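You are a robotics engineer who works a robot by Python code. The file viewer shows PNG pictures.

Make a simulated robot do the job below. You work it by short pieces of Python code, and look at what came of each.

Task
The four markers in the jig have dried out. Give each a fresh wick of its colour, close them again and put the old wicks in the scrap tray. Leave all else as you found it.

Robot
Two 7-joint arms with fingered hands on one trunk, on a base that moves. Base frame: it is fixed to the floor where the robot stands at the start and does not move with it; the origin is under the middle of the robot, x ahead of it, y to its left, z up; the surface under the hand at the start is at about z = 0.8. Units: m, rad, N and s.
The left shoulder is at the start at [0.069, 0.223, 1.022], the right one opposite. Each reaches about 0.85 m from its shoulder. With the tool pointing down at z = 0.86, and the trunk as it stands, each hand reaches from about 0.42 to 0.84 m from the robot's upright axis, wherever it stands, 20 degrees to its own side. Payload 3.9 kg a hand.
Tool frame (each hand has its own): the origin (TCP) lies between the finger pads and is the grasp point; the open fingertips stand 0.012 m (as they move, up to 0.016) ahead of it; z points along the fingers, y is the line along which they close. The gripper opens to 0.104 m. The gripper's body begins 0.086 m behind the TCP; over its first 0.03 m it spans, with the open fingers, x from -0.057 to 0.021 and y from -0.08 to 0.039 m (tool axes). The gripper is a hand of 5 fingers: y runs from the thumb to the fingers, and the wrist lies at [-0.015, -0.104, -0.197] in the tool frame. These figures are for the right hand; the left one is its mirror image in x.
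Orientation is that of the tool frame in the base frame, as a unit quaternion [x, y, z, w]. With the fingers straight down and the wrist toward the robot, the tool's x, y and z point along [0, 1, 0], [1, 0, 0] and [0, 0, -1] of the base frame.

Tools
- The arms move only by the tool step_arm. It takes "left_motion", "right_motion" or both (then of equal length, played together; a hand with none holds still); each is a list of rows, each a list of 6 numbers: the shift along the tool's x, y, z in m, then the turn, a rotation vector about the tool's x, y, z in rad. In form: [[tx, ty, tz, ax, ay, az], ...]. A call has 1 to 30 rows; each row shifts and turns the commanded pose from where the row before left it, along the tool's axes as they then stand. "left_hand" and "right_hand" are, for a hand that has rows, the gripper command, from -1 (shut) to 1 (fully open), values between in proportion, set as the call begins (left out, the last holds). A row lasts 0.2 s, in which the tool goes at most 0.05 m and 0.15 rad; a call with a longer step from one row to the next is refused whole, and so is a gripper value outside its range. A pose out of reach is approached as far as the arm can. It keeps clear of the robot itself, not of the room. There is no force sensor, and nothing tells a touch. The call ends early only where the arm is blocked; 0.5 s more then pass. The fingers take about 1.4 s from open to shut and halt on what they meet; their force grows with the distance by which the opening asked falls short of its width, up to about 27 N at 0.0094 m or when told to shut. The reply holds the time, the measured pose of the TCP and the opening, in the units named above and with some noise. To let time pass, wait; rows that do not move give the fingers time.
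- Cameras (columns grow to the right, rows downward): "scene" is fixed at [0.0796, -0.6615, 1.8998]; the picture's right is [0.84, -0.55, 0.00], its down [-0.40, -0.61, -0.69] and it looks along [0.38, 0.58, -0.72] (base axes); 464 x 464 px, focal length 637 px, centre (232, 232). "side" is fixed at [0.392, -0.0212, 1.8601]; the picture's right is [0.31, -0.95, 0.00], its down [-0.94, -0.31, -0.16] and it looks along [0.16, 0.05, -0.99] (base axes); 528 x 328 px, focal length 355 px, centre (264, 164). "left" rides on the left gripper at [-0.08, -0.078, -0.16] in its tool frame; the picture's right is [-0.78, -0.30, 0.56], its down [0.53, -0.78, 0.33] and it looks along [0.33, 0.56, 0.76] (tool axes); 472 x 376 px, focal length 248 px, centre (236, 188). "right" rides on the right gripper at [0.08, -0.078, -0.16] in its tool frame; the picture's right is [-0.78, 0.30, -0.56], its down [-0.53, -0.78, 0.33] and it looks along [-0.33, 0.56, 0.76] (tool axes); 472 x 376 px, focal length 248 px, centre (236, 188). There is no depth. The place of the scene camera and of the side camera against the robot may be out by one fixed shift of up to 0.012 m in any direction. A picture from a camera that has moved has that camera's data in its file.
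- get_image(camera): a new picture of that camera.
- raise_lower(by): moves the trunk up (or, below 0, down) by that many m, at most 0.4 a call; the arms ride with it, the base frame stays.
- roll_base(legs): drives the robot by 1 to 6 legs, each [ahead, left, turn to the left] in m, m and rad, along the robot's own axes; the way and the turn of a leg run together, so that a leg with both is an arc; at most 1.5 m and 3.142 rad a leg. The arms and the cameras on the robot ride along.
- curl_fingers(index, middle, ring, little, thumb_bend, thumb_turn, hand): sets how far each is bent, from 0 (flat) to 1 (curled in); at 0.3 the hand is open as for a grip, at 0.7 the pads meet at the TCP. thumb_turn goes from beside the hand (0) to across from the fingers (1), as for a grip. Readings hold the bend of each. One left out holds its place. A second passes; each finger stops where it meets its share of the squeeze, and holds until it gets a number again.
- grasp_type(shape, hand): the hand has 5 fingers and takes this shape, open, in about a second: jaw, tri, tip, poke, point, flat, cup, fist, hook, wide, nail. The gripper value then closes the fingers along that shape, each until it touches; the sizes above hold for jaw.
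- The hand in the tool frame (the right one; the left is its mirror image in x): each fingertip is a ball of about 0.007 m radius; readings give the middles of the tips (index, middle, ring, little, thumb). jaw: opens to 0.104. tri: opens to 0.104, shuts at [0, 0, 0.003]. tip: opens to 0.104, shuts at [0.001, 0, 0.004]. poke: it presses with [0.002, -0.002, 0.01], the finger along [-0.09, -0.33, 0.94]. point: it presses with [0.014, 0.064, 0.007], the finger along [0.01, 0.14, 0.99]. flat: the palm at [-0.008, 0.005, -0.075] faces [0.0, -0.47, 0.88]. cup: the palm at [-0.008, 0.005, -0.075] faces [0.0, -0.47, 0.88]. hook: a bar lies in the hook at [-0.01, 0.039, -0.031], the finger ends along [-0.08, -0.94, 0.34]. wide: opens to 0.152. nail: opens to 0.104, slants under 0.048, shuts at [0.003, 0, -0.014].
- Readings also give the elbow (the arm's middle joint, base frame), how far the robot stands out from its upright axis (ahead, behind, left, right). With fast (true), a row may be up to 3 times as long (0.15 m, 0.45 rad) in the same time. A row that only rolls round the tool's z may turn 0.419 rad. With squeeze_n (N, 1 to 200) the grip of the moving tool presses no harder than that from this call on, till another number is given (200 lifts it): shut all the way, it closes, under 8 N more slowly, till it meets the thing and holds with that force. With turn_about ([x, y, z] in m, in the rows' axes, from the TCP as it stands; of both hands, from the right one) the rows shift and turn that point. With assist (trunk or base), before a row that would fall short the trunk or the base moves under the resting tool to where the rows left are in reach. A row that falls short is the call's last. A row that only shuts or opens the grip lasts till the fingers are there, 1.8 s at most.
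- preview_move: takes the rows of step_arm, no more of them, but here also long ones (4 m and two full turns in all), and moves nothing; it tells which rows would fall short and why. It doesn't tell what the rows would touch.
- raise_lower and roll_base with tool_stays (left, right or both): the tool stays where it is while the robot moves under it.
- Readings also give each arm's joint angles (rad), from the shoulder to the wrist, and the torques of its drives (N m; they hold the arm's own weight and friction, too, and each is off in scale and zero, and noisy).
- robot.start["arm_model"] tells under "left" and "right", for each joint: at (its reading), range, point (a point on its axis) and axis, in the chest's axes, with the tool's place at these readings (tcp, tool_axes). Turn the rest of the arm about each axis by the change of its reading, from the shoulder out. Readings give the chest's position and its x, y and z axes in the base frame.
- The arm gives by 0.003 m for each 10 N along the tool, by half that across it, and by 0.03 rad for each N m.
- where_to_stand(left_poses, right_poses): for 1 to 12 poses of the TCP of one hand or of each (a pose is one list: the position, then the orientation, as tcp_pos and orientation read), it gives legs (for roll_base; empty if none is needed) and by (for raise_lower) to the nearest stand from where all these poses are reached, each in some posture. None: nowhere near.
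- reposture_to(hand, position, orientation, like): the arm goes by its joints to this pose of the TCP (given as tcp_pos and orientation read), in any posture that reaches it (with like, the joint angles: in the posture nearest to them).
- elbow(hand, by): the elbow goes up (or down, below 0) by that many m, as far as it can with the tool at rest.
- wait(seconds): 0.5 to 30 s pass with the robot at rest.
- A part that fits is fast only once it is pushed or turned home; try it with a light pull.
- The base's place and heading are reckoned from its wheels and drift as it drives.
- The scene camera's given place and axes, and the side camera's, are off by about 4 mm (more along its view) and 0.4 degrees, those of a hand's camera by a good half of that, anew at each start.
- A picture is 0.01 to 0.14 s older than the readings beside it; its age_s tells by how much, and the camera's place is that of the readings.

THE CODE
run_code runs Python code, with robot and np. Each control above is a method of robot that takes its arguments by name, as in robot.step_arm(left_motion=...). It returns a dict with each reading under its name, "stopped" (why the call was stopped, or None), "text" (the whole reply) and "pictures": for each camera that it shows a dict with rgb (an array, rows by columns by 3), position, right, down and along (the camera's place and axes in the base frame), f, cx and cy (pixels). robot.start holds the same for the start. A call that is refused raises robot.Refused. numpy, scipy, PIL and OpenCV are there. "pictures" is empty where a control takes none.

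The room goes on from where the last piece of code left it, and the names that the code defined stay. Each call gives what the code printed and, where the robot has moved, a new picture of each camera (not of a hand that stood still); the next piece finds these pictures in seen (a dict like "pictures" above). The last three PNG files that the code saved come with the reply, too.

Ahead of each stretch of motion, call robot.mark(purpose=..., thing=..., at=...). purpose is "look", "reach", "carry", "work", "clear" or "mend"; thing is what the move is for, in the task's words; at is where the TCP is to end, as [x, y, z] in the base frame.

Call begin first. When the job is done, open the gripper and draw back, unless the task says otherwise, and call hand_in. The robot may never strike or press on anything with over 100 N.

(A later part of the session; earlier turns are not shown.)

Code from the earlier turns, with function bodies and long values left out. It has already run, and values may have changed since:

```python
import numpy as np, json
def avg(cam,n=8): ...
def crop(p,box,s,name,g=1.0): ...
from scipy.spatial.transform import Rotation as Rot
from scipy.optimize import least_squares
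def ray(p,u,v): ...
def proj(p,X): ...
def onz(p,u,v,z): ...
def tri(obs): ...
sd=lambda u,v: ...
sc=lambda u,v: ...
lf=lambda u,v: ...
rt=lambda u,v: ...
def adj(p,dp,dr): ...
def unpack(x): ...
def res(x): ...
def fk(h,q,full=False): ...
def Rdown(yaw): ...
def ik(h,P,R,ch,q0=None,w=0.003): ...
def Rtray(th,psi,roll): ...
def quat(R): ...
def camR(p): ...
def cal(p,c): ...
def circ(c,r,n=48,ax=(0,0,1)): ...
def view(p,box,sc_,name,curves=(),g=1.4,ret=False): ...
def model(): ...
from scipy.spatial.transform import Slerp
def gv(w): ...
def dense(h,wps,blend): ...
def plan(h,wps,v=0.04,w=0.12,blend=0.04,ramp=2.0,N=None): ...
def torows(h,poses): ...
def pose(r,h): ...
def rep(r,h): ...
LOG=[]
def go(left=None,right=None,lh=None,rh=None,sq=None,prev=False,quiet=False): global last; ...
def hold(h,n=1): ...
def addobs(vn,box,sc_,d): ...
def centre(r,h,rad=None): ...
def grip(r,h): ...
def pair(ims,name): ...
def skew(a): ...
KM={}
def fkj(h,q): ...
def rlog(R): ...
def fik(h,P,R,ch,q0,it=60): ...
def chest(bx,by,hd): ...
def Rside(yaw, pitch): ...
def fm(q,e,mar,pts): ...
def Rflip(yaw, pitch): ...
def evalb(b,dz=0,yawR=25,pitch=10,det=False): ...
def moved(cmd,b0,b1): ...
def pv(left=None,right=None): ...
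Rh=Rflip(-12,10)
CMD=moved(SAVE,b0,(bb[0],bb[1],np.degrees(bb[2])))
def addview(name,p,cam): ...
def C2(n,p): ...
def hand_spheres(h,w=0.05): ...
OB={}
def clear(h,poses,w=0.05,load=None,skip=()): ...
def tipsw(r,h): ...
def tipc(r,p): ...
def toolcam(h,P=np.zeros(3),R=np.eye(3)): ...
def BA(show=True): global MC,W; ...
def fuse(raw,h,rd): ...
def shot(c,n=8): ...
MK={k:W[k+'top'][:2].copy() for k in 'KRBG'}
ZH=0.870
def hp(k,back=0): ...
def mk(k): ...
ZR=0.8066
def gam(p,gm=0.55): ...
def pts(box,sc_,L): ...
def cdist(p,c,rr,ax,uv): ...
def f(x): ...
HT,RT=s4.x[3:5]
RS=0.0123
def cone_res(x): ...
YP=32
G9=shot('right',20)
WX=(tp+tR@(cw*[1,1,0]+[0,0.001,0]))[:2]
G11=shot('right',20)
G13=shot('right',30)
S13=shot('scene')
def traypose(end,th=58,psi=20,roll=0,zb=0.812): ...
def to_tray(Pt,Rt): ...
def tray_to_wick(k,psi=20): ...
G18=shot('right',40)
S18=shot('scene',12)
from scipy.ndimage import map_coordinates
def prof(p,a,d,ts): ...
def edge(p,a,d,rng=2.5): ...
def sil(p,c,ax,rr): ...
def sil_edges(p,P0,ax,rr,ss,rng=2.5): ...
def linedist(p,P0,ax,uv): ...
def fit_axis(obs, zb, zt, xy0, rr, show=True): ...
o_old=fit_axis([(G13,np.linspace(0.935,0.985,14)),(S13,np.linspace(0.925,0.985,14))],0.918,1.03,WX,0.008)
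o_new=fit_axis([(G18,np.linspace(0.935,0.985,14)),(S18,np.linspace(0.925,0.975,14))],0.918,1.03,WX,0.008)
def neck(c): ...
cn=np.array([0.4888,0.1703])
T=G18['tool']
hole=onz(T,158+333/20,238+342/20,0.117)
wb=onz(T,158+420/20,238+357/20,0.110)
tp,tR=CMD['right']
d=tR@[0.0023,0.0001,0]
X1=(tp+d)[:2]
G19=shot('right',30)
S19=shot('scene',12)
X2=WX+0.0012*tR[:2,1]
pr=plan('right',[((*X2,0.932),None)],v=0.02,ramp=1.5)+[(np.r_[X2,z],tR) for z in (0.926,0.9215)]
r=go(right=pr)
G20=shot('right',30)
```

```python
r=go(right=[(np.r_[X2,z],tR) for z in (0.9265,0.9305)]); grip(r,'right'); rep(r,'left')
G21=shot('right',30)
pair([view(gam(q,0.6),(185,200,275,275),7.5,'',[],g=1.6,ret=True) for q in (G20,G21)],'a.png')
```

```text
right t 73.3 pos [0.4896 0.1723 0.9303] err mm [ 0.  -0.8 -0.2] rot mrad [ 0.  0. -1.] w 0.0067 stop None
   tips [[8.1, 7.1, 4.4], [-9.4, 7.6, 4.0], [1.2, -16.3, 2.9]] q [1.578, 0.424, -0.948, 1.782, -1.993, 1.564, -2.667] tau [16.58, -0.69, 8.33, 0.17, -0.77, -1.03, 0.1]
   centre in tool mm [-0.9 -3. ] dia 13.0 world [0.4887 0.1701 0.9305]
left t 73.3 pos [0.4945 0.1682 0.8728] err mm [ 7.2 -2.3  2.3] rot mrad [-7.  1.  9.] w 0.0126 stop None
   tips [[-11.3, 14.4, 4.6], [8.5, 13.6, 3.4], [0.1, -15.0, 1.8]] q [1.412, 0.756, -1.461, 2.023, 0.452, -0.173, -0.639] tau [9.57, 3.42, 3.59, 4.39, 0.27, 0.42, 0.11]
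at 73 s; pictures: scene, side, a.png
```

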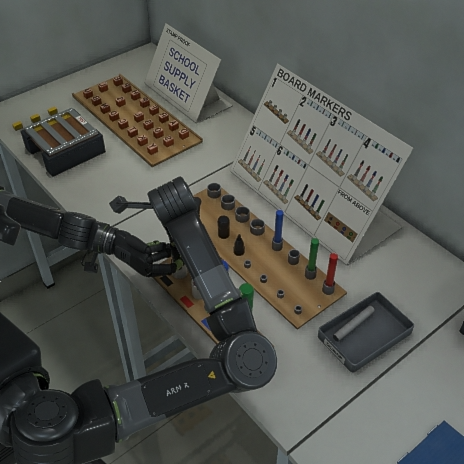

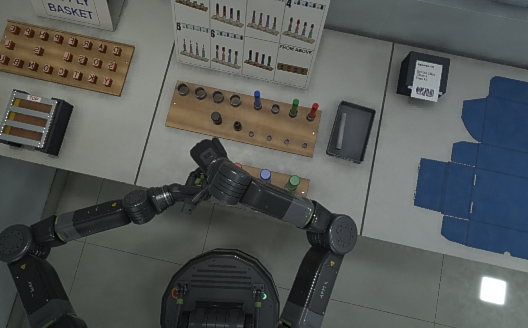

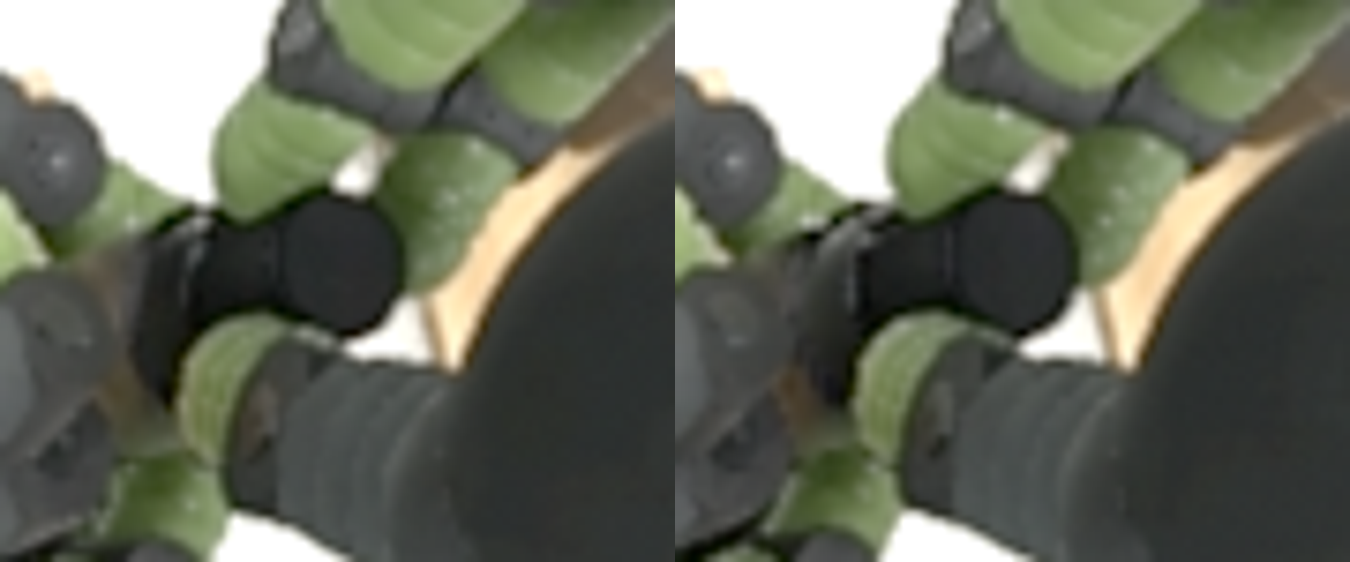

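```python
go(right=[(np.r_[X2,0.926],tR)],quiet=True)
robot.mark(purpose="clear",thing="fresh black wick",at=[*X2,0.97])
r=go(left=hold('left'),right=hold('right'),lh=gv(0.032),rh=gv(0.038))
G22=shot('right',20); L22=shot('left',8)
cc=onz(G9['tool'],185+(1135-675)/7.5,200+255/7.5,0.834-ZR-0.0115-HT); print('cone top in tool at release',cc)
view(gam(G22,0.6),(170,190,280,290),9,'a.png',[circ([*WX,0.927],0.008),circ([*WX,0.905],0.0123)],g=1.6)
T9=G9['tool']; cb=np.array([-0.003,-0.0022])
view(gam(T9,0.6),(190,210,270,270),13,'b.png',[circ([*cb,0.028-s_],rr) for s_,rr in [(0,RS),(0.0115,RS),(0.0115+HT,0.006)]],g=1.6)
```

```text
left t 76.5 pos [0.4894 0.1702 0.8701] err mm [ 2.1 -0.3 -0.4] rot mrad [-6.  3.  5.] w 0.0316 stop None
   tips [[-8.9, 22.7, 3.5], [9.4, 22.9, 2.9], [0.4, -24.6, 2.6]] q [1.41, 0.763, -1.466, 2.033, 0.454, -0.173, -0.639] tau [13.06, 2.19, 6.64, 2.29, -0.06, 0.61, -0.03]
right t 76.5 pos [0.489  0.1708 0.9254] err mm [-0.6 -2.3 -0.6] rot mrad [ 0.  0. -1.] w 0.0359 stop None
   tips [[9.1, 25.8, 3.9], [-9.7, 25.6, 4.0], [-0.6, -27.6, 3.3]] q [1.567, 0.431, -0.951, 1.784, -1.998, 1.555, -2.672] tau [14.61, -0.25, 7.69, 1.25, -0.27, -0.66, 0.15]
cone top in tool at release [-0.0057 -0.0002 -0.0139]
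at 77 s; pictures: scene, right, left, side, a.png, b.png
```

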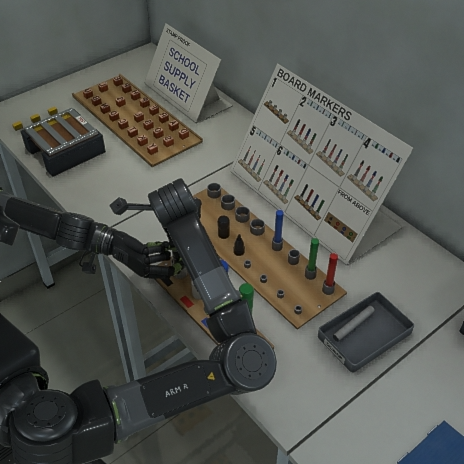

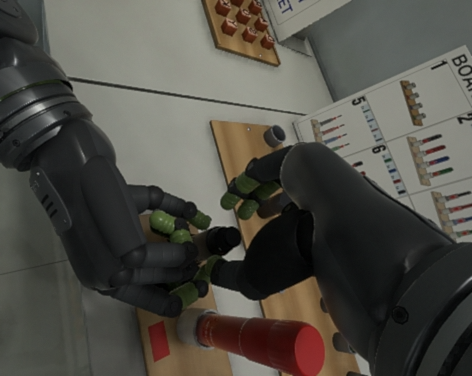

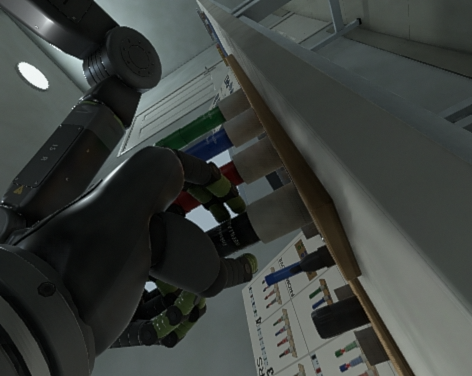

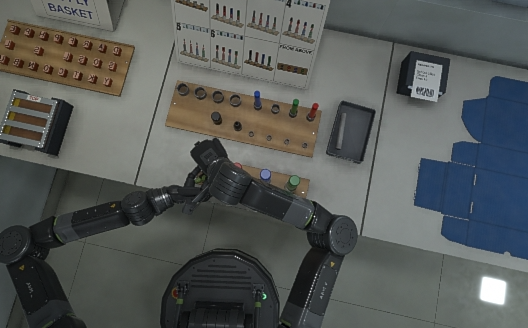

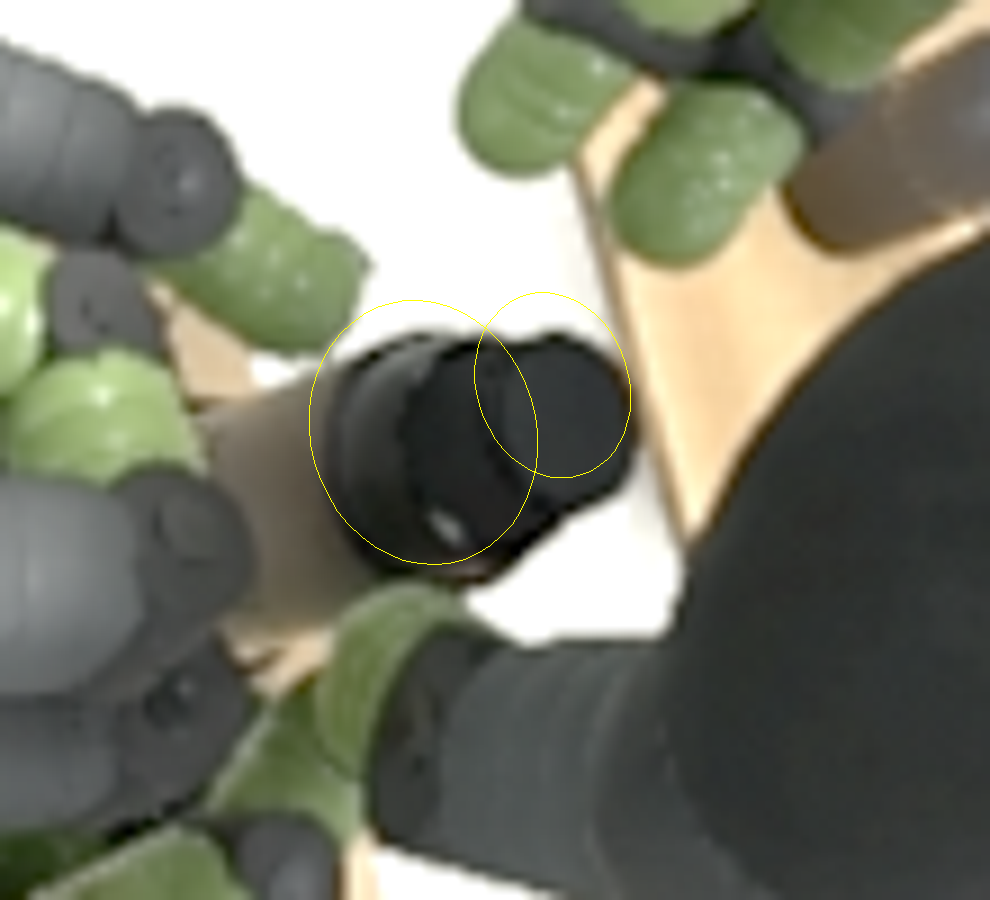

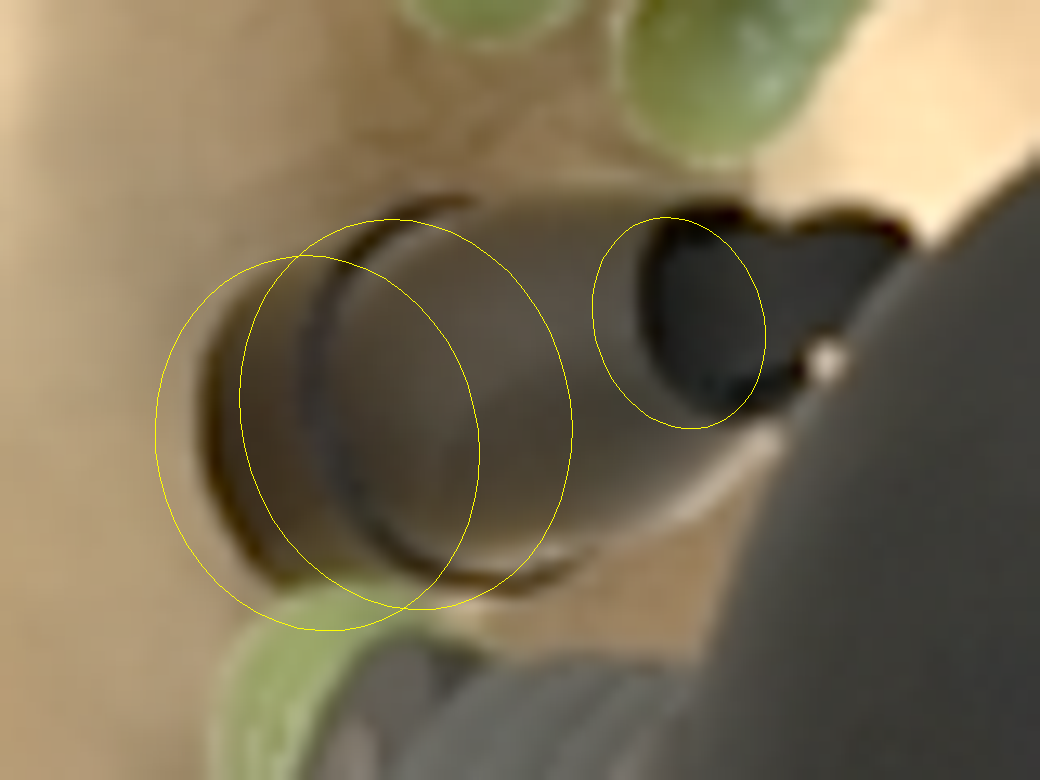

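```python
CMD['left'][0]=CMD['left'][0]+[0.0019,-0.0013,0.0005]
def hp(k,back=0): return (np.r_[MK[k],ZH]-(back+0.003)*Rh[:,2]+0.001*Rh[:,1],Rh)
print(hp('K')[0]-CMD['left'][0])
OB['mK']=(*MK['K'],0.0123,0.927); CX=np.array([0.6368,0.151])+0.0015*Rdown(YP)[:2,1]
robot.mark(purpose="reach",thing="cone of the black marker",at=[*CX,0.832])
pr=plan('right',[((*X2,0.99),None),((*CX,0.975),Rdown(YP)),((*CX,0.88),None)],blend=[0.03,0.05])
clear('right',pr,0.038)
go(left=[hp('K')],right=pr[:2],quiet=True)
r=go(left=hold('left'),right=pr[2:],lh=-1,sq=7)
G23=shot('right',20)
view(gam(G23,0.6),(170,200,270,290),10,'a.png',[circ([0.6368,0.151,ZR+s_],rr) for s_,rr in [(0,RS),(0.0115,RS),(0.0115+HT,0.006)]],g=1.6)
```

```text
[-0.0021  0.0003 -0.0005]
right 10 rows; nearest: [('mK', 4, 'row', 0, 's', 20), ('cone', 12, 'row', 9, 's', 20), ('wB', 19, 'row', 9, 's', 59), ('mR', 27, 'row', 0, 's', 27)]
left t 79.5 pos [0.488  0.1685 0.8694] err mm [ 0.9 -1.  -1.1] rot mrad [-6.  3.  5.] w 0.0207 stop None
   tips [[-9.0, 18.1, 4.0], [9.4, 16.8, 4.1], [0.0, -18.1, 3.0]] q [1.401, 0.768, -1.461, 2.04, 0.449, -0.175, -0.639] tau [12.64, 1.93, 6.71, 1.95, -0.07, 0.63, -0.06]
right t 79.5 pos [0.6385 0.1518 0.8814] err mm [0.4 0.  1.4] rot mrad [0. 0. 0.] w 0.0359 stop None
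   tips [[9.1, 25.8, 3.9], [-9.7, 25.6, 4.0], [-0.6, -27.6, 3.3]] q [1.578, 0.37, -1.026, 1.323, -2.217, 1.401, -2.628] tau [17.49, -0.9, 7.34, 2.36, -0.22, -0.64, 0.15]
at 80 s; pictures: scene, right, left, side, a.png
```

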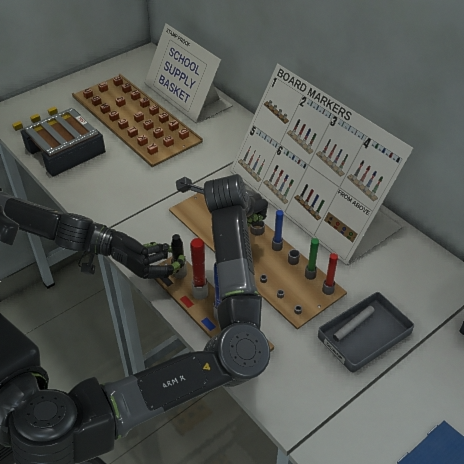

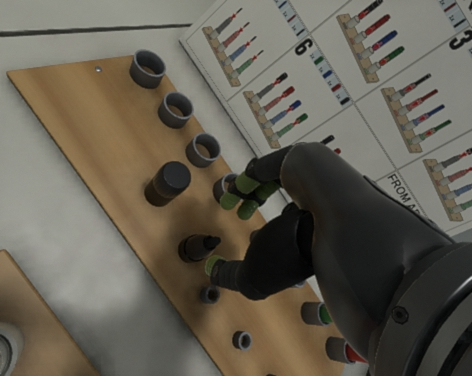

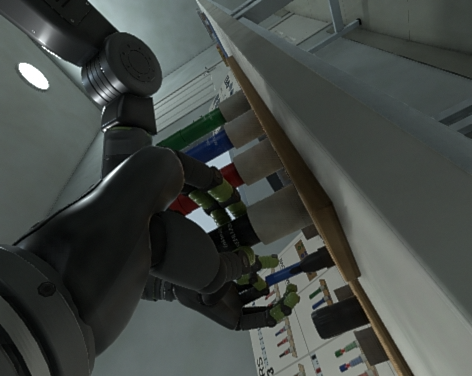

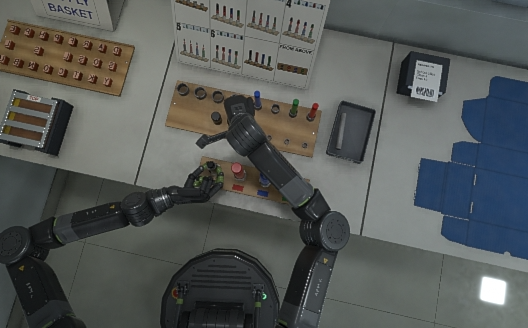

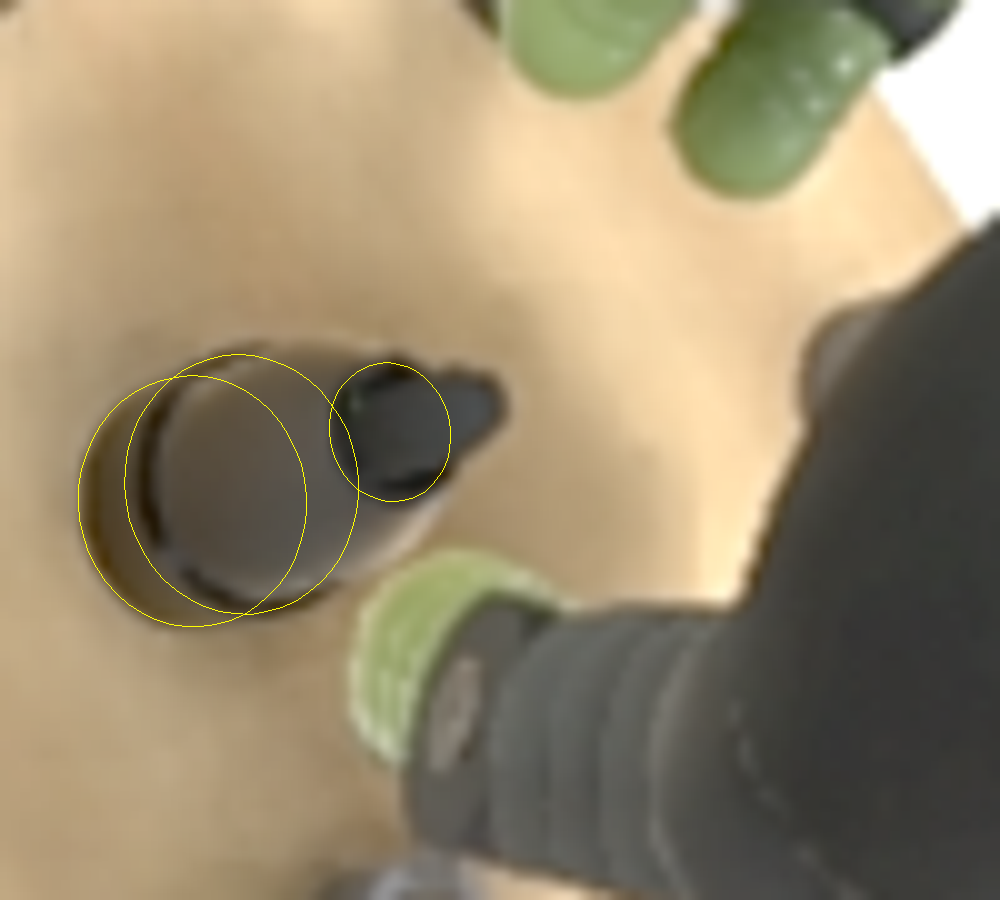

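```python
tp,tR=CMD['right']; CX=CX+tR[:2,:2]@[-0.0002,0.0004]
go(right=plan('right',[((*CX,0.8325),None)],v=0.022),quiet=True)
G24=shot('right',12)
r=go(right=hold('right'),rh=-1,sq=7); grip(r,'right'); G25=shot('right',20)
pair([view(gam(q,0.6),(185,200,275,275),7.5,'',[],g=1.6,ret=True) for q in (G24,G25)],'a.png')
```

```text
STOPPED stopped in row 4 (right hand): the arm was blocked; the commanded pose is now the measured one t: 81.6
left_tcp_pos: [0.4886, 0.1686, 0.8693]
left_orientation: [0.763, -0.076, 0.638, 0.067]
left_width: 0.0204
left_shape: tri
left_bend: [0.61, 0.62, 1.0, 1.0, 0.62, 1.0]
left_fingertips: [[-0.009, 0.0181, 0.004], [0.0089, 0.0178, 0.0037], [0.0251, -0.0035, -0.0667], [0.0372, -0.0052, -0.0717], [0.0, -0.0181, 0.003]]
left_joint angles: [1.405, 0.766, -1.463, 2.039, 0.45, -0.173, -0.637]
left_joint torques: [12.63, 2.24, 7.02, 1.53, -0.21, 0.51, -0.11]
left_elbow: [0.1346, 0.5547, 0.9339]
right_tcp_pos: [0.6421, 0.1532, 0.8729]
right_orientation: [0.484, 0.875, 0.015, 0.006]
right_width: 0.
right t 83.7 pos [0.642  0.1527 0.8733] err mm [ 3.5  0.9 40.8] rot mrad [ 20. -25.   2.] w 0.0002 stop None
   tips [[8.2, 2.0, 4.5], [-9.2, 4.3, 1.8], [0.0, -4.4, 2.3]] q [1.611, 0.412, -1.131, 1.347, -2.175, 1.311, -2.578] tau [17.63, -1.1, 7.62, 1.98, -0.28, -0.57, 0.16]
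   centre in tool mm [-0.3  4.5] dia 3.8 world [0.6425 0.1539 0.8325]
at 84 s; pictures: scene, right, side, a.png
```

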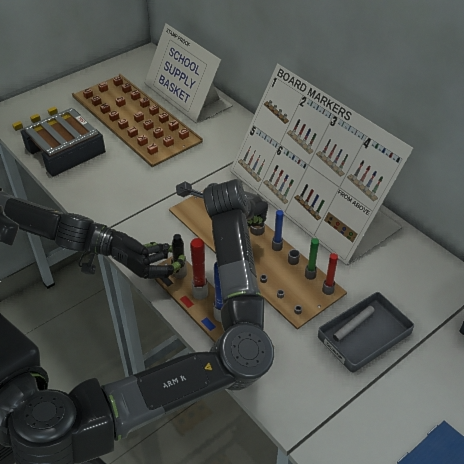

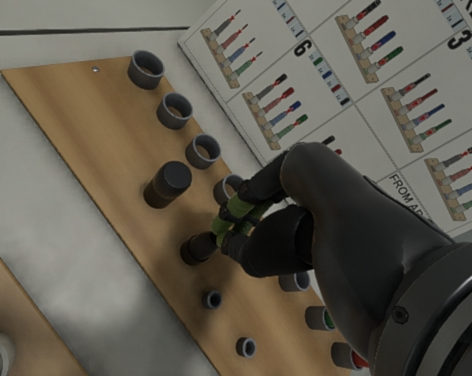

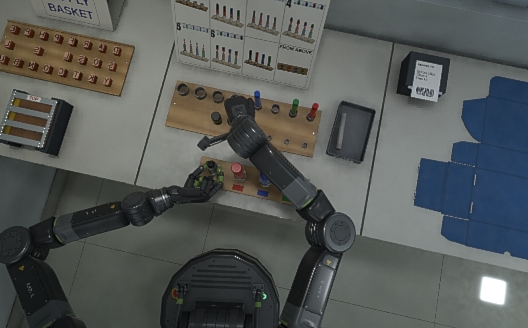

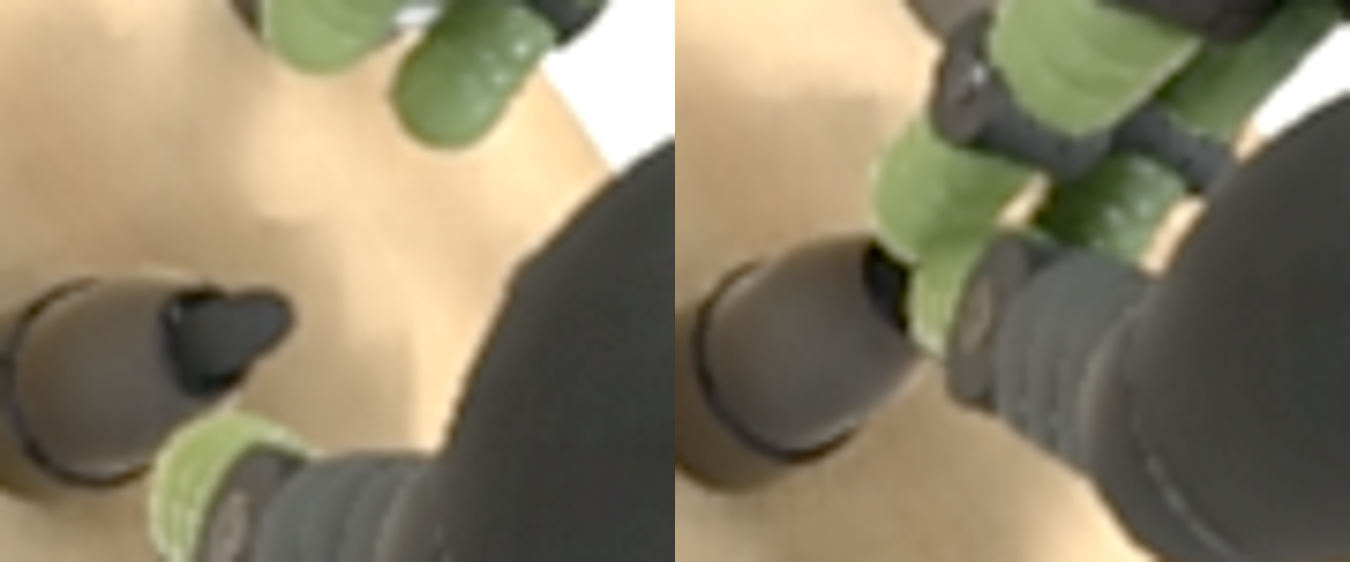

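```python
for i in (-3,-2,-1):
    d=LOG[i][1]; print(d['t'],d['right_tcp_pos'],d['right_elbow'],d['right_joint angles'],d['right_joint torques'],d['chest position'])
print(LOG[-2][1]['text'][-300:])
def armpts(d,h='right'):
    ch=(np.array(d['chest position']),np.array(d['chest axes']).T); p,R,J,P=fkj(h,np.array(d[h+'_joint angles'])); return P@ch[1].T+ch[0]
def segdist(a,b,X):
    t=np.clip((X-a)@(b-a)/((b-a)@(b-a)),0,1); return np.linalg.norm(a+t*(b-a)-X),t
for c,d in LOG:
    if d['right_tcp_pos'][2]<0.89 and d['right_tcp_pos'][1]>0:
        P=armpts(d); print(d['t'],d['right_tcp_pos'],'elbow',P[3],'p5',P[4],'wrist',P[5],[(k,np.round(segdist(P[4],P[5],np.r_[MK[k],0.971]),3)) for k in 'RBG'])
Sx=shot('scene'); Dx=shot('side')
view(Sx,(150,170,300,390),5,'a.png',sum([mk(k) for k in 'RBG'],[]),g=1.8)
view(Dx,(190,90,340,240),6,'b.png',sum([mk(k) for k in 'RBG'],[]),g=1.8)
Lx=shot('left'); view(Lx,(90,60,340,350),4,'c.png',sum([mk(k) for k in 'RBG'],[]),g=2.2)
```

```text
79.5 [0.6385, 0.1518, 0.8814] [0.4123, -0.1595, 0.972] [1.578, 0.37, -1.026, 1.323, -2.217, 1.401, -2.628] [17.49, -0.9, 7.34, 2.36, -0.22, -0.64, 0.15] [-0.0047, 0.0604, 1.0288]
81.6 [0.6421, 0.1532, 0.8729] [0.414, -0.1691, 0.9778] [1.611, 0.412, -1.131, 1.347, -2.176, 1.311, -2.576] [17.8, 0.26, 7.51, 2.26, -0.34, -0.55, 0.13] [-0.0046, 0.0604, 1.0285]
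83.7 [0.642, 0.1527, 0.8733] [0.4139, -0.173, 0.979] [1.611, 0.412, -1.131, 1.347, -2.175, 1.311, -2.578] [17.63, -1.1, 7.62, 1.98, -0.28, -0.57, 0.16] [-0.0048, 0.0603, 1.0288]
ng: [-0.0355, 0.0467, 0.273]
stands out: [0.745, 0.432, 0.502, 0.416]
chest position: [-0.0046, 0.0604, 1.0285]
chest axes: [[0.9412, 0.2648, -0.2098], [-0.2709, 0.9626, -0.0003], [0.2019, 0.0571, 0.9778]]
stopped in row 4 (right hand): the arm was blocked; the commanded pose is now the measured one
29.4 [0.6391, 0.2114, 0.8474] elbow [ 0.4159 -0.1219  1.0058] p5 [ 0.4723 -0.0415  1.0168] wrist [0.553  0.1455 1.0456] [('R', array([0.072, 0.625])), ('B', array([0.055, 0.307])), ('G', array([0.062, 0.   ]))]
40.4 [0.635, 0.1549, 0.8351] elbow [ 0.4143 -0.1826  0.9901] p5 [ 0.4702 -0.1019  1.0016] wrist [0.5498 0.0854 1.0318] [('R', array([0.078, 0.906])), ('B', array([0.052, 0.588])), ('G', array([0.044, 0.273]))]
41.1 [0.6343, 0.1568, 0.834] elbow [ 0.4152 -0.1823  0.9906] p5 [ 0.471  -0.1016  1.0024] wrist [0.5506 0.0856 1.0331] [('R', array([0.08 , 0.902])), ('B', array([0.053, 0.584])), ('G', array([0.044, 0.269]))]
79.5 [0.6385, 0.1518, 0.8814] elbow [ 0.4144 -0.1604  0.9691] p5 [ 0.4722 -0.0867  1.0007] wrist [0.5565 0.0832 1.0803] [('R', array([0.112, 0.728])), ('B', array([0.073, 0.442])), ('G', array([0.05 , 0.159]))]
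81.6 [0.6421, 0.1532, 0.8729] elbow [ 0.415  -0.1727  0.9777] p5 [ 0.472  -0.0963  1.0037] wrist [0.5544 0.0806 1.0688] [('R', array([0.107, 0.804])), ('B', array([0.072, 0.504])), ('G', array([0.052, 0.208]))]
83.7 [0.642, 0.1527, 0.8733] elbow [ 0.4148 -0.1729  0.9782] p5 [ 0.4718 -0.0964  1.0042] wrist [0.5541 0.0805 1.0693] [('R', array([0.107, 0.804])), ('B', array([0.072, 0.504])), ('G', array([0.053, 0.209]))]
at 84 s; pictures: a.png, b.png, c.png
```

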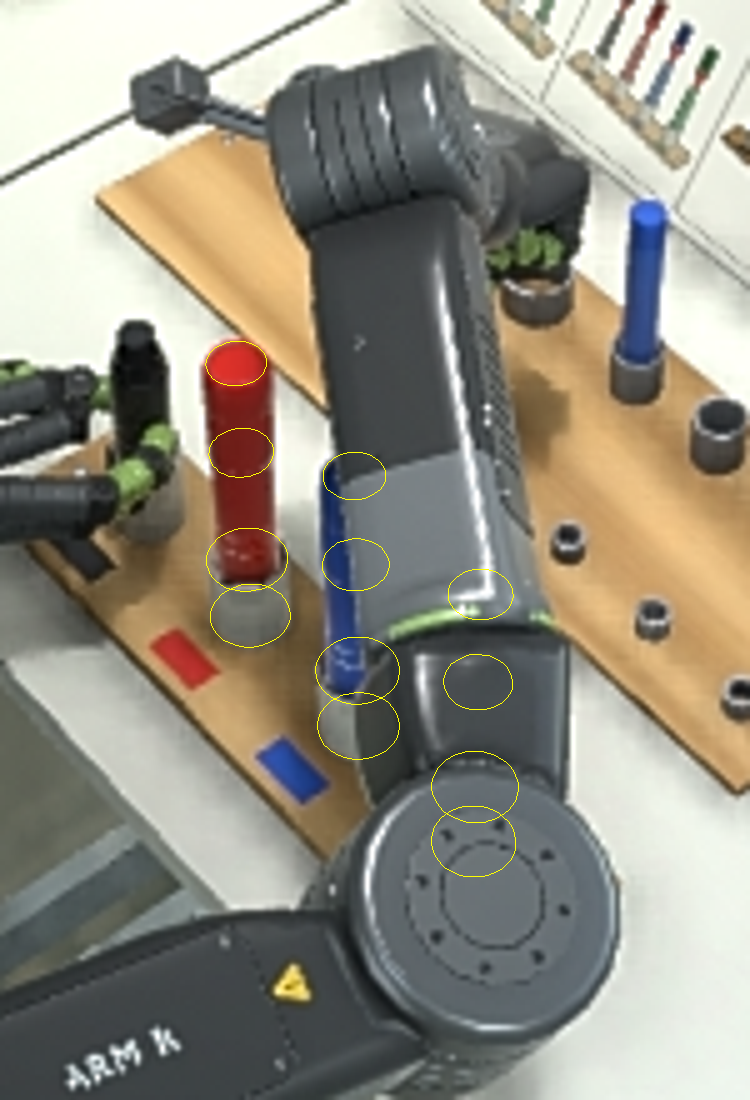

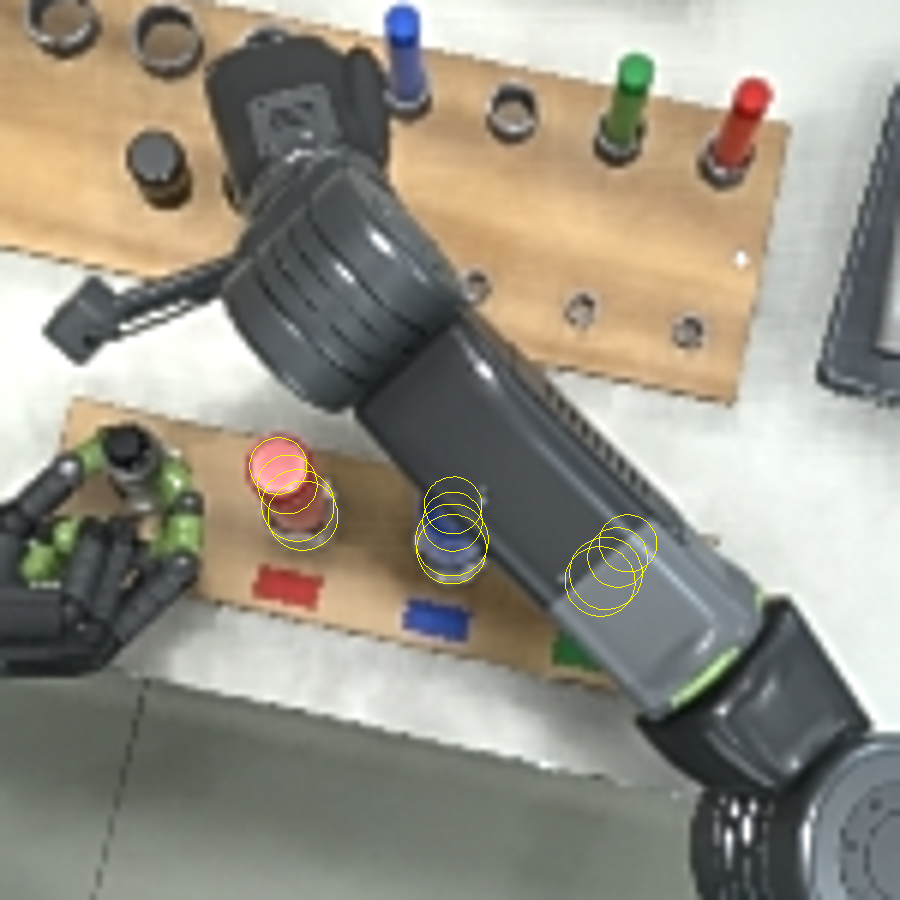

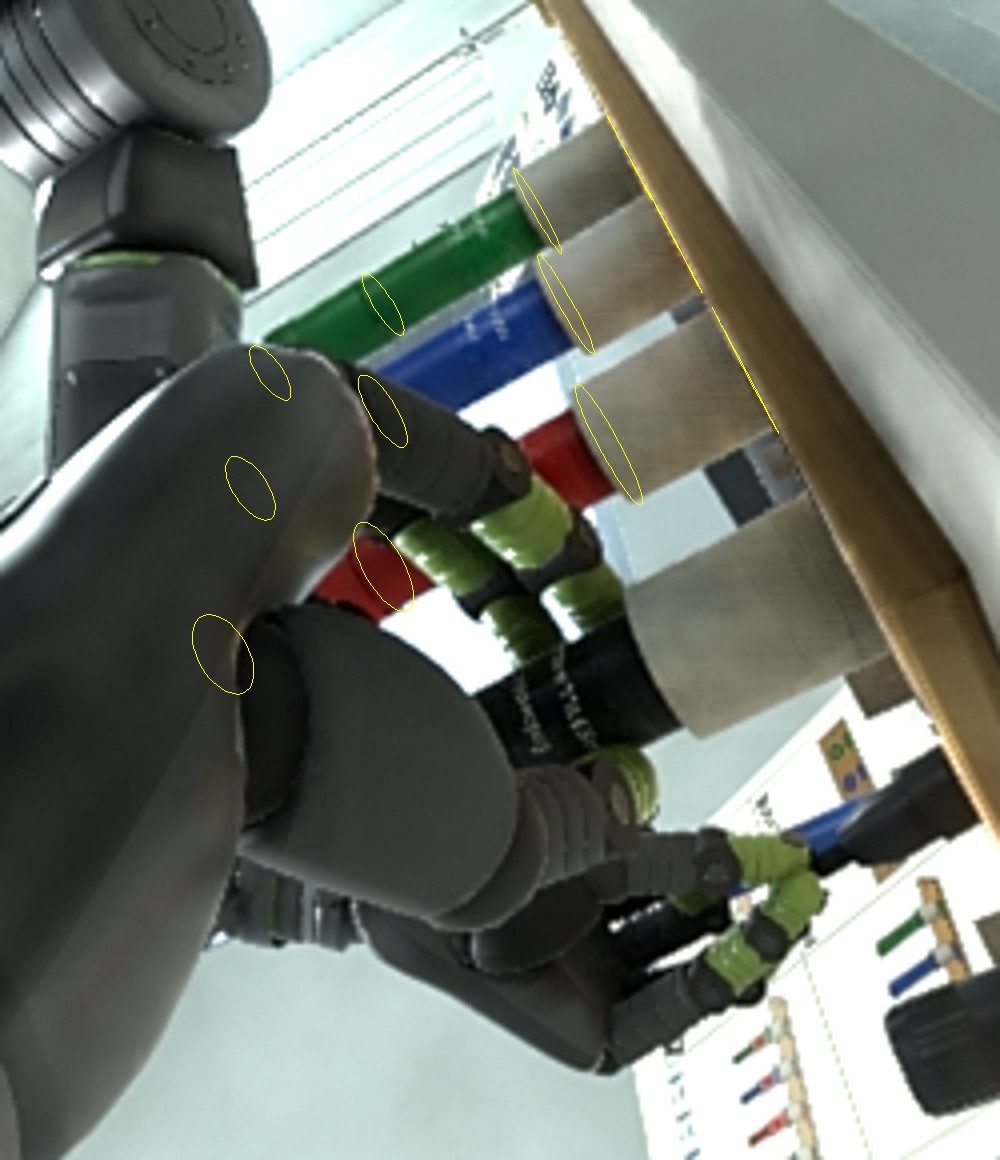

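```python
_go=go
def go(*a,**k):
    r=_go(*a,**k)
    if not k.get('prev') and r['stopped']: raise RuntimeError('stopped: '+r['stopped'])
    return r
p1,R1=pose(LOG[-2][1],'right'); p2,R2=pose(LOG[-1][1],'right')
CMD['right']=[(p1+p2)/2,Rot.from_matrix(np.array([R1,R2])).mean().as_matrix()]
robot.mark(purpose="mend",thing="cone of the black marker (let it stand again, elbow clear of the green marker)",at=CMD['right'][0].tolist())
r=go(right=hold('right'),rh=gv(0.038))
r=robot.elbow(hand='right',by=0.09); last=r; rep(r,'right'); print(r['right_elbow'],r['text'][-200:])
G26=shot('right',20)
view(gam(G26,0.6),(170,200,270,290),10,'a.png',[circ([0.6368,0.151,ZR+s_],rr) for s_,rr in [(0,RS),(0.0125,RS),(0.0115+HT,0.006)]],g=1.6)
# does a least-motion model predict the arm's elbow?
def simq(q,ch,poses,start,h='right',wts=np.ones(7)):
    q=np.array(q,float); out=[]; p,R,J,_=fkj(h,q); dP=ch[1].T@(start[0]-ch[0])-p; lo,hi=KM[h][-2:]
    for P,Q in poses:
        Pc=ch[1].T@(P-ch[0])-dP; Rc=ch[1].T@Q
        for it in range(8):
            p,R,J,pt=fkj(h,q); e=np.r_[Pc-p,rlog(Rc@R.T)]; Jw=J/wts
            dq=(Jw.T@np.linalg.solve(Jw@Jw.T+1e-5*np.eye(6),e))/wts; q=np.clip(q+dq*min(1,0.1/np.abs(dq).max()),lo,hi)
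        out.append((q.copy(),fkj(h,q)[3]@ch[1].T+ch[0]))
    return out
CHN=(np.array([-0.005,0.0603,1.0288]),np.array(r['chest axes']).T)
for (c0,d0),(c1,d1) in zip(LOG[5:-4],LOG[6:-3]):
    if np.linalg.norm(c1['right'][0]-c0['right'][0])>0.08:
        sl=Slerp([0,1],Rot.from_matrix(np.array([c0['right'][1],c1['right'][1]])))
        ps=[(c0['right'][0]*(1-t)+c1['right'][0]*t,sl(t).as_matrix()) for t in np.linspace(0,1,15)]
        q,P=simq(d0['right_joint angles'],CHN,ps,c0['right'])[-1]; print(d1['t'],'pred elbow',P[3].round(3),'real',armpts(d1)[3].round(3),q.round(2),d1['right_joint angles'])
```

```text
right t 85.0 pos [0.642  0.1528 0.8732] err mm [-0.  -0.2  0.1] rot mrad [ 0. -0. -0.] w 0.0376 stop None
   tips [[8.4, 26.3, 4.7], [-9.2, 26.2, 4.1], [0.5, -27.2, 2.9]] q [1.611, 0.412, -1.131, 1.347, -2.175, 1.311, -2.578] tau [17.6, 0.05, 7.33, 1.62, -0.34, -0.63, 0.11]
right t 86.4 pos [0.6414 0.1529 0.874 ] err mm [-0.7 -0.   0.9] rot mrad [ 0. -0. -0.] w 0.0376 stop None
   tips [[8.4, 26.3, 4.7], [-9.2, 26.2, 4.1], [0.5, -27.2, 2.9]] q [1.941, 0.461, -1.689, 1.344, -1.841, 1.009, -2.426] tau [17.42, -1.22, 8.11, -0.44, -0.38, -0.45, 0.06]
[0.4092, -0.1864, 1.0692] -0.0356, 0.0467, 0.273]
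stands out: [0.744, 0.431, 0.502, 0.422]
chest position: [-0.0058, 0.0591, 1.0298]
chest axes: [[0.9418, 0.2648, -0.2072], [-0.2707, 0.9627, -0.0002], [0.1994, 0.0562, 0.9783]]
20.6 pred elbow [ 0.381 -0.008  1.087] real [ 0.41  -0.176  1.087] [ 1.96 -0.11 -1.2   1.39 -2.07  1.72 -2.  ] [1.967, 0.415, -1.239, 1.719, -1.904, 1.623, -2.138]
29.4 pred elbow [ 0.417 -0.121  1.005] real [ 0.416 -0.122  1.006] [ 1.72  0.26 -1.38  1.16 -2.09  1.19 -2.46] [1.714, 0.262, -1.374, 1.166, -2.098, 1.196, -2.45]
33.4 pred elbow [ 0.412 -0.209  1.032] real [ 0.413 -0.208  1.024] [ 1.79  0.53 -1.24  1.78 -1.82  1.34 -2.59] [1.78, 0.522, -1.211, 1.784, -1.836, 1.367, -2.594]
40.4 pred elbow [ 0.415 -0.181  0.99 ] real [ 0.414 -0.183  0.99 ] [ 1.66  0.44 -1.33  1.36 -2.09  1.2  -2.49] [1.674, 0.445, -1.353, 1.36, -2.093, 1.18, -2.484]
44.0 pred elbow [ 0.413 -0.204  1.043] real [ 0.413 -0.208  1.032] [ 1.83  0.51 -1.22  1.75 -1.79  1.37 -2.61] [1.787, 0.515, -1.192, 1.772, -1.819, 1.388, -2.604]
50.5 pred elbow [ 0.411 -0.185  1.08 ] real [ 0.411 -0.188  1.08 ] [ 1.94  0.45 -1.12  1.62 -1.7   1.51 -2.66] [1.943, 0.447, -1.124, 1.621, -1.696, 1.506, -2.662]
55.8 pred elbow [ 0.225 -0.418  0.899] real [ 0.225 -0.415  0.885] [ 0.49  1.16 -0.2   1.8  -2.86  0.25 -2.12] [0.482, 1.122, -0.161, 1.791, -2.854, 0.262, -2.29]
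63.1 pred elbow [ 0.417 -0.144  0.993] real [ 0.419 -0.157  0.997] [ 1.64  0.31 -0.73  0.99 -2.43  1.52 -2.81] [1.66, 0.346, -0.801, 1.011, -2.365, 1.494, -2.773]
68.9 pred elbow [ 0.418 -0.135  1.018] real [ 0.418 -0.156  1.034] [ 1.72  0.29 -0.77  1.61 -1.95  1.79 -2.73] [1.785, 0.351, -0.874, 1.625, -1.868, 1.698, -2.697]
72.4 pred elbow [ 0.412 -0.181  0.968] real [ 0.412 -0.182  0.968] [ 1.56  0.43 -0.96  1.78 -2.    1.55 -2.67] [1.566, 0.428, -0.948, 1.785, -2.004, 1.552, -2.672]
79.5 pred elbow [ 0.414 -0.161  0.968] real [ 0.414 -0.16   0.969] [ 1.57  0.37 -1.02  1.33 -2.22  1.41 -2.63] [1.578, 0.37, -1.026, 1.323, -2.217, 1.401, -2.628]
at 86 s; pictures: scene, right, side, a.png
```

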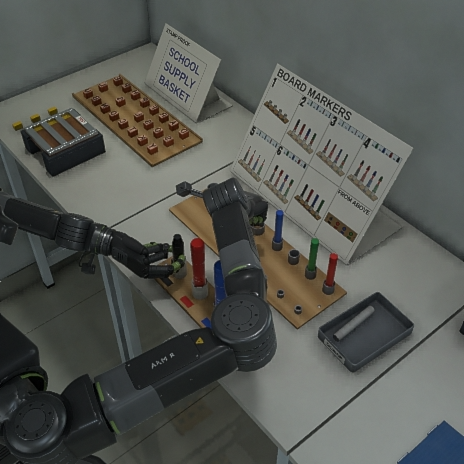

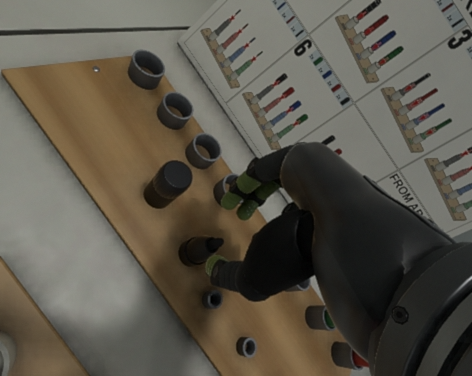

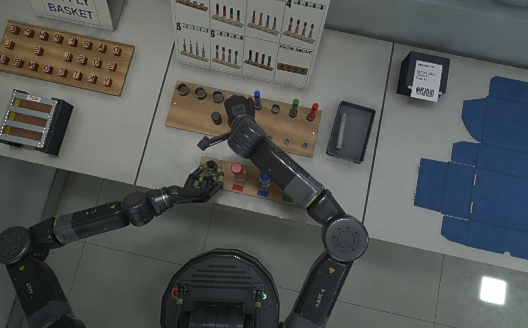

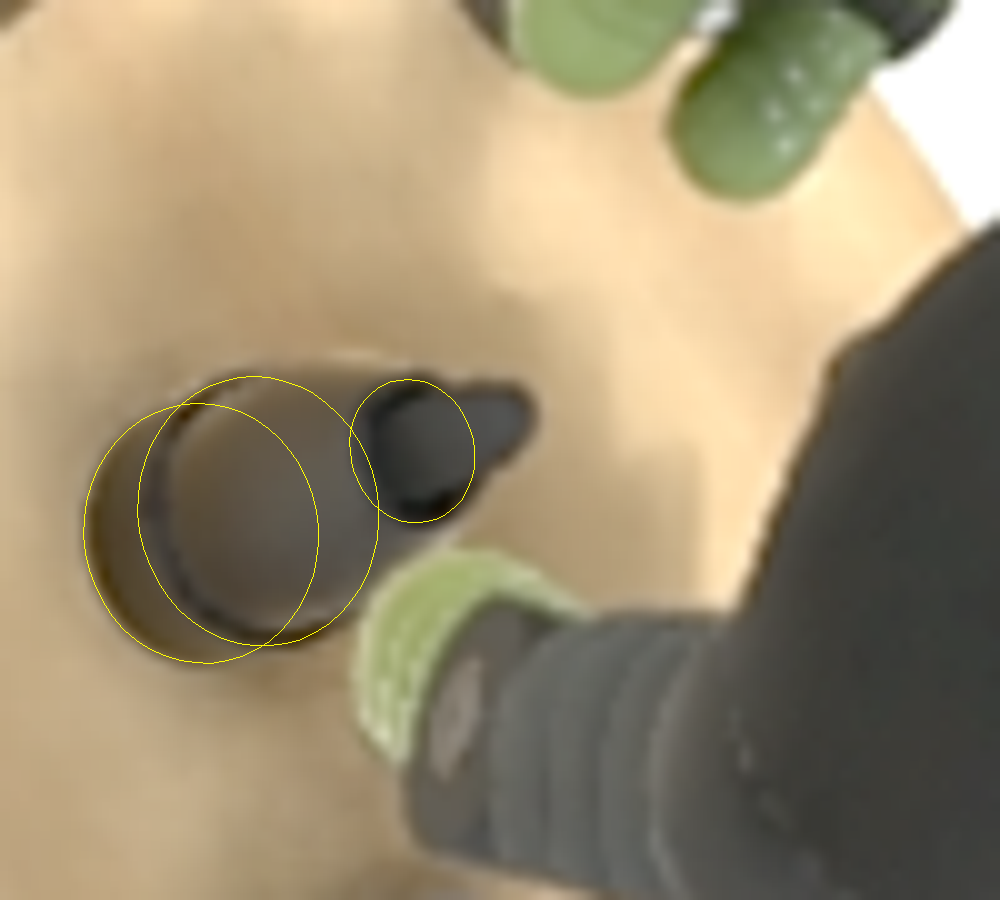

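```python
_clear=clear
def clear(h,poses,w=0.05,load=None,skip=()):
    _clear(h,poses,w,load,skip)
    S=simq(last[h+'_joint angles'],CHN,poses,CMD[h],h); best=(9,); tb=9
    for i,(q,P) in enumerate(S):
        for k in 'KRBG':
            X=np.r_[MK[k],OB['m'+k][3]]
            d=min(segdist(P[4],P[5],X)[0]-0.046,segdist(P[3],P[4],X)[0]-0.06,np.linalg.norm(P[3]-X)-0.075,segdist(P[2],P[3],X)[0]-0.065)
            if d<best[0]: best=(d,k,i)
        for t in np.linspace(0,1,8):
            X=P[3]*(1-t)+P[5]*t; tb=min(tb,np.hypot(max(0.413-0.107*X[1]-X[0],0),max(X[2]-0.8,0))-0.05)
    lo,hi=KM[h][-2:]; Q=np.array([q for q,P in S]); m=np.minimum(Q-lo,hi-Q).min(0)
    print('   forearm %.0f mm from %s (row %d), table %.0f mm; end elbow'%(best[0]*1e3,best[1],best[2],tb*1e3),S[-1][1][3].round(3),'margin %.2f j%d'%(m.min(),m.argmin()+1))
    return best[0]
CX=np.array([0.6371,0.1513])+0.0015*Rdown(YP)[:2,1]
robot.mark(purpose="reach",thing="cone of the black marker",at=[*CX,0.8325])
pr=plan('right',[((*CX,0.862),Rdown(YP)),((*CX,0.8325),None)],v=0.018,blend=0.005)
assert clear('right',pr,0.038,skip=('cone',))>0.012
go(right=pr)
G24=shot('right',12)
r=go(right=hold('right'),rh=-1,sq=7); grip(r,'right'); G25=shot('right',20)
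pair([view(gam(q,0.6),(185,200,275,275),7.5,'',[],g=1.6,ret=True) for q in (G24,G25)],'a.png')
```

```text
right 5 rows; nearest: [('wB', 17, 'row', 0, 's', 59), ('cap', 21, 'row', 4, 's', 3), ('table', 22, 'row', 4, 's', 0), ('mR', 23, 'row', 4, 's', 73)]
   forearm 24 mm from B (row 4), table 182 mm; end elbow [ 0.415 -0.184  1.051] margin 0.56 j7
right t 87.8 pos [0.6378 0.1511 0.8315] err mm [-0.6 -1.  -1. ] rot mrad [-1. -2.  4.] w 0.0376 stop None
   tips [[8.4, 26.3, 4.7], [-9.2, 26.2, 4.1], [0.5, -27.2, 2.9]] q [1.883, 0.454, -1.712, 1.342, -1.874, 0.981, -2.409] tau [17.73, -0.22, 8.21, -0.48, -0.36, -0.54, 0.16]
right t 89.5 pos [0.6379 0.1511 0.8319] err mm [-0.5 -1.  -0.6] rot mrad [-1. -2.  4.] w 0.0164 stop None
   tips [[9.4, 14.1, 3.8], [-8.4, 14.1, 3.4], [0.5, -15.8, 3.3]] q [1.883, 0.456, -1.712, 1.342, -1.874, 0.981, -2.409] tau [17.74, -0.68, 8.89, -0.62, -0.33, -0.5, 0.2]
   centre in tool mm [0.5 0.5] dia 18.5 world [0.6385 0.1528 0.8325]
at 90 s; pictures: scene, right, side, a.png
```

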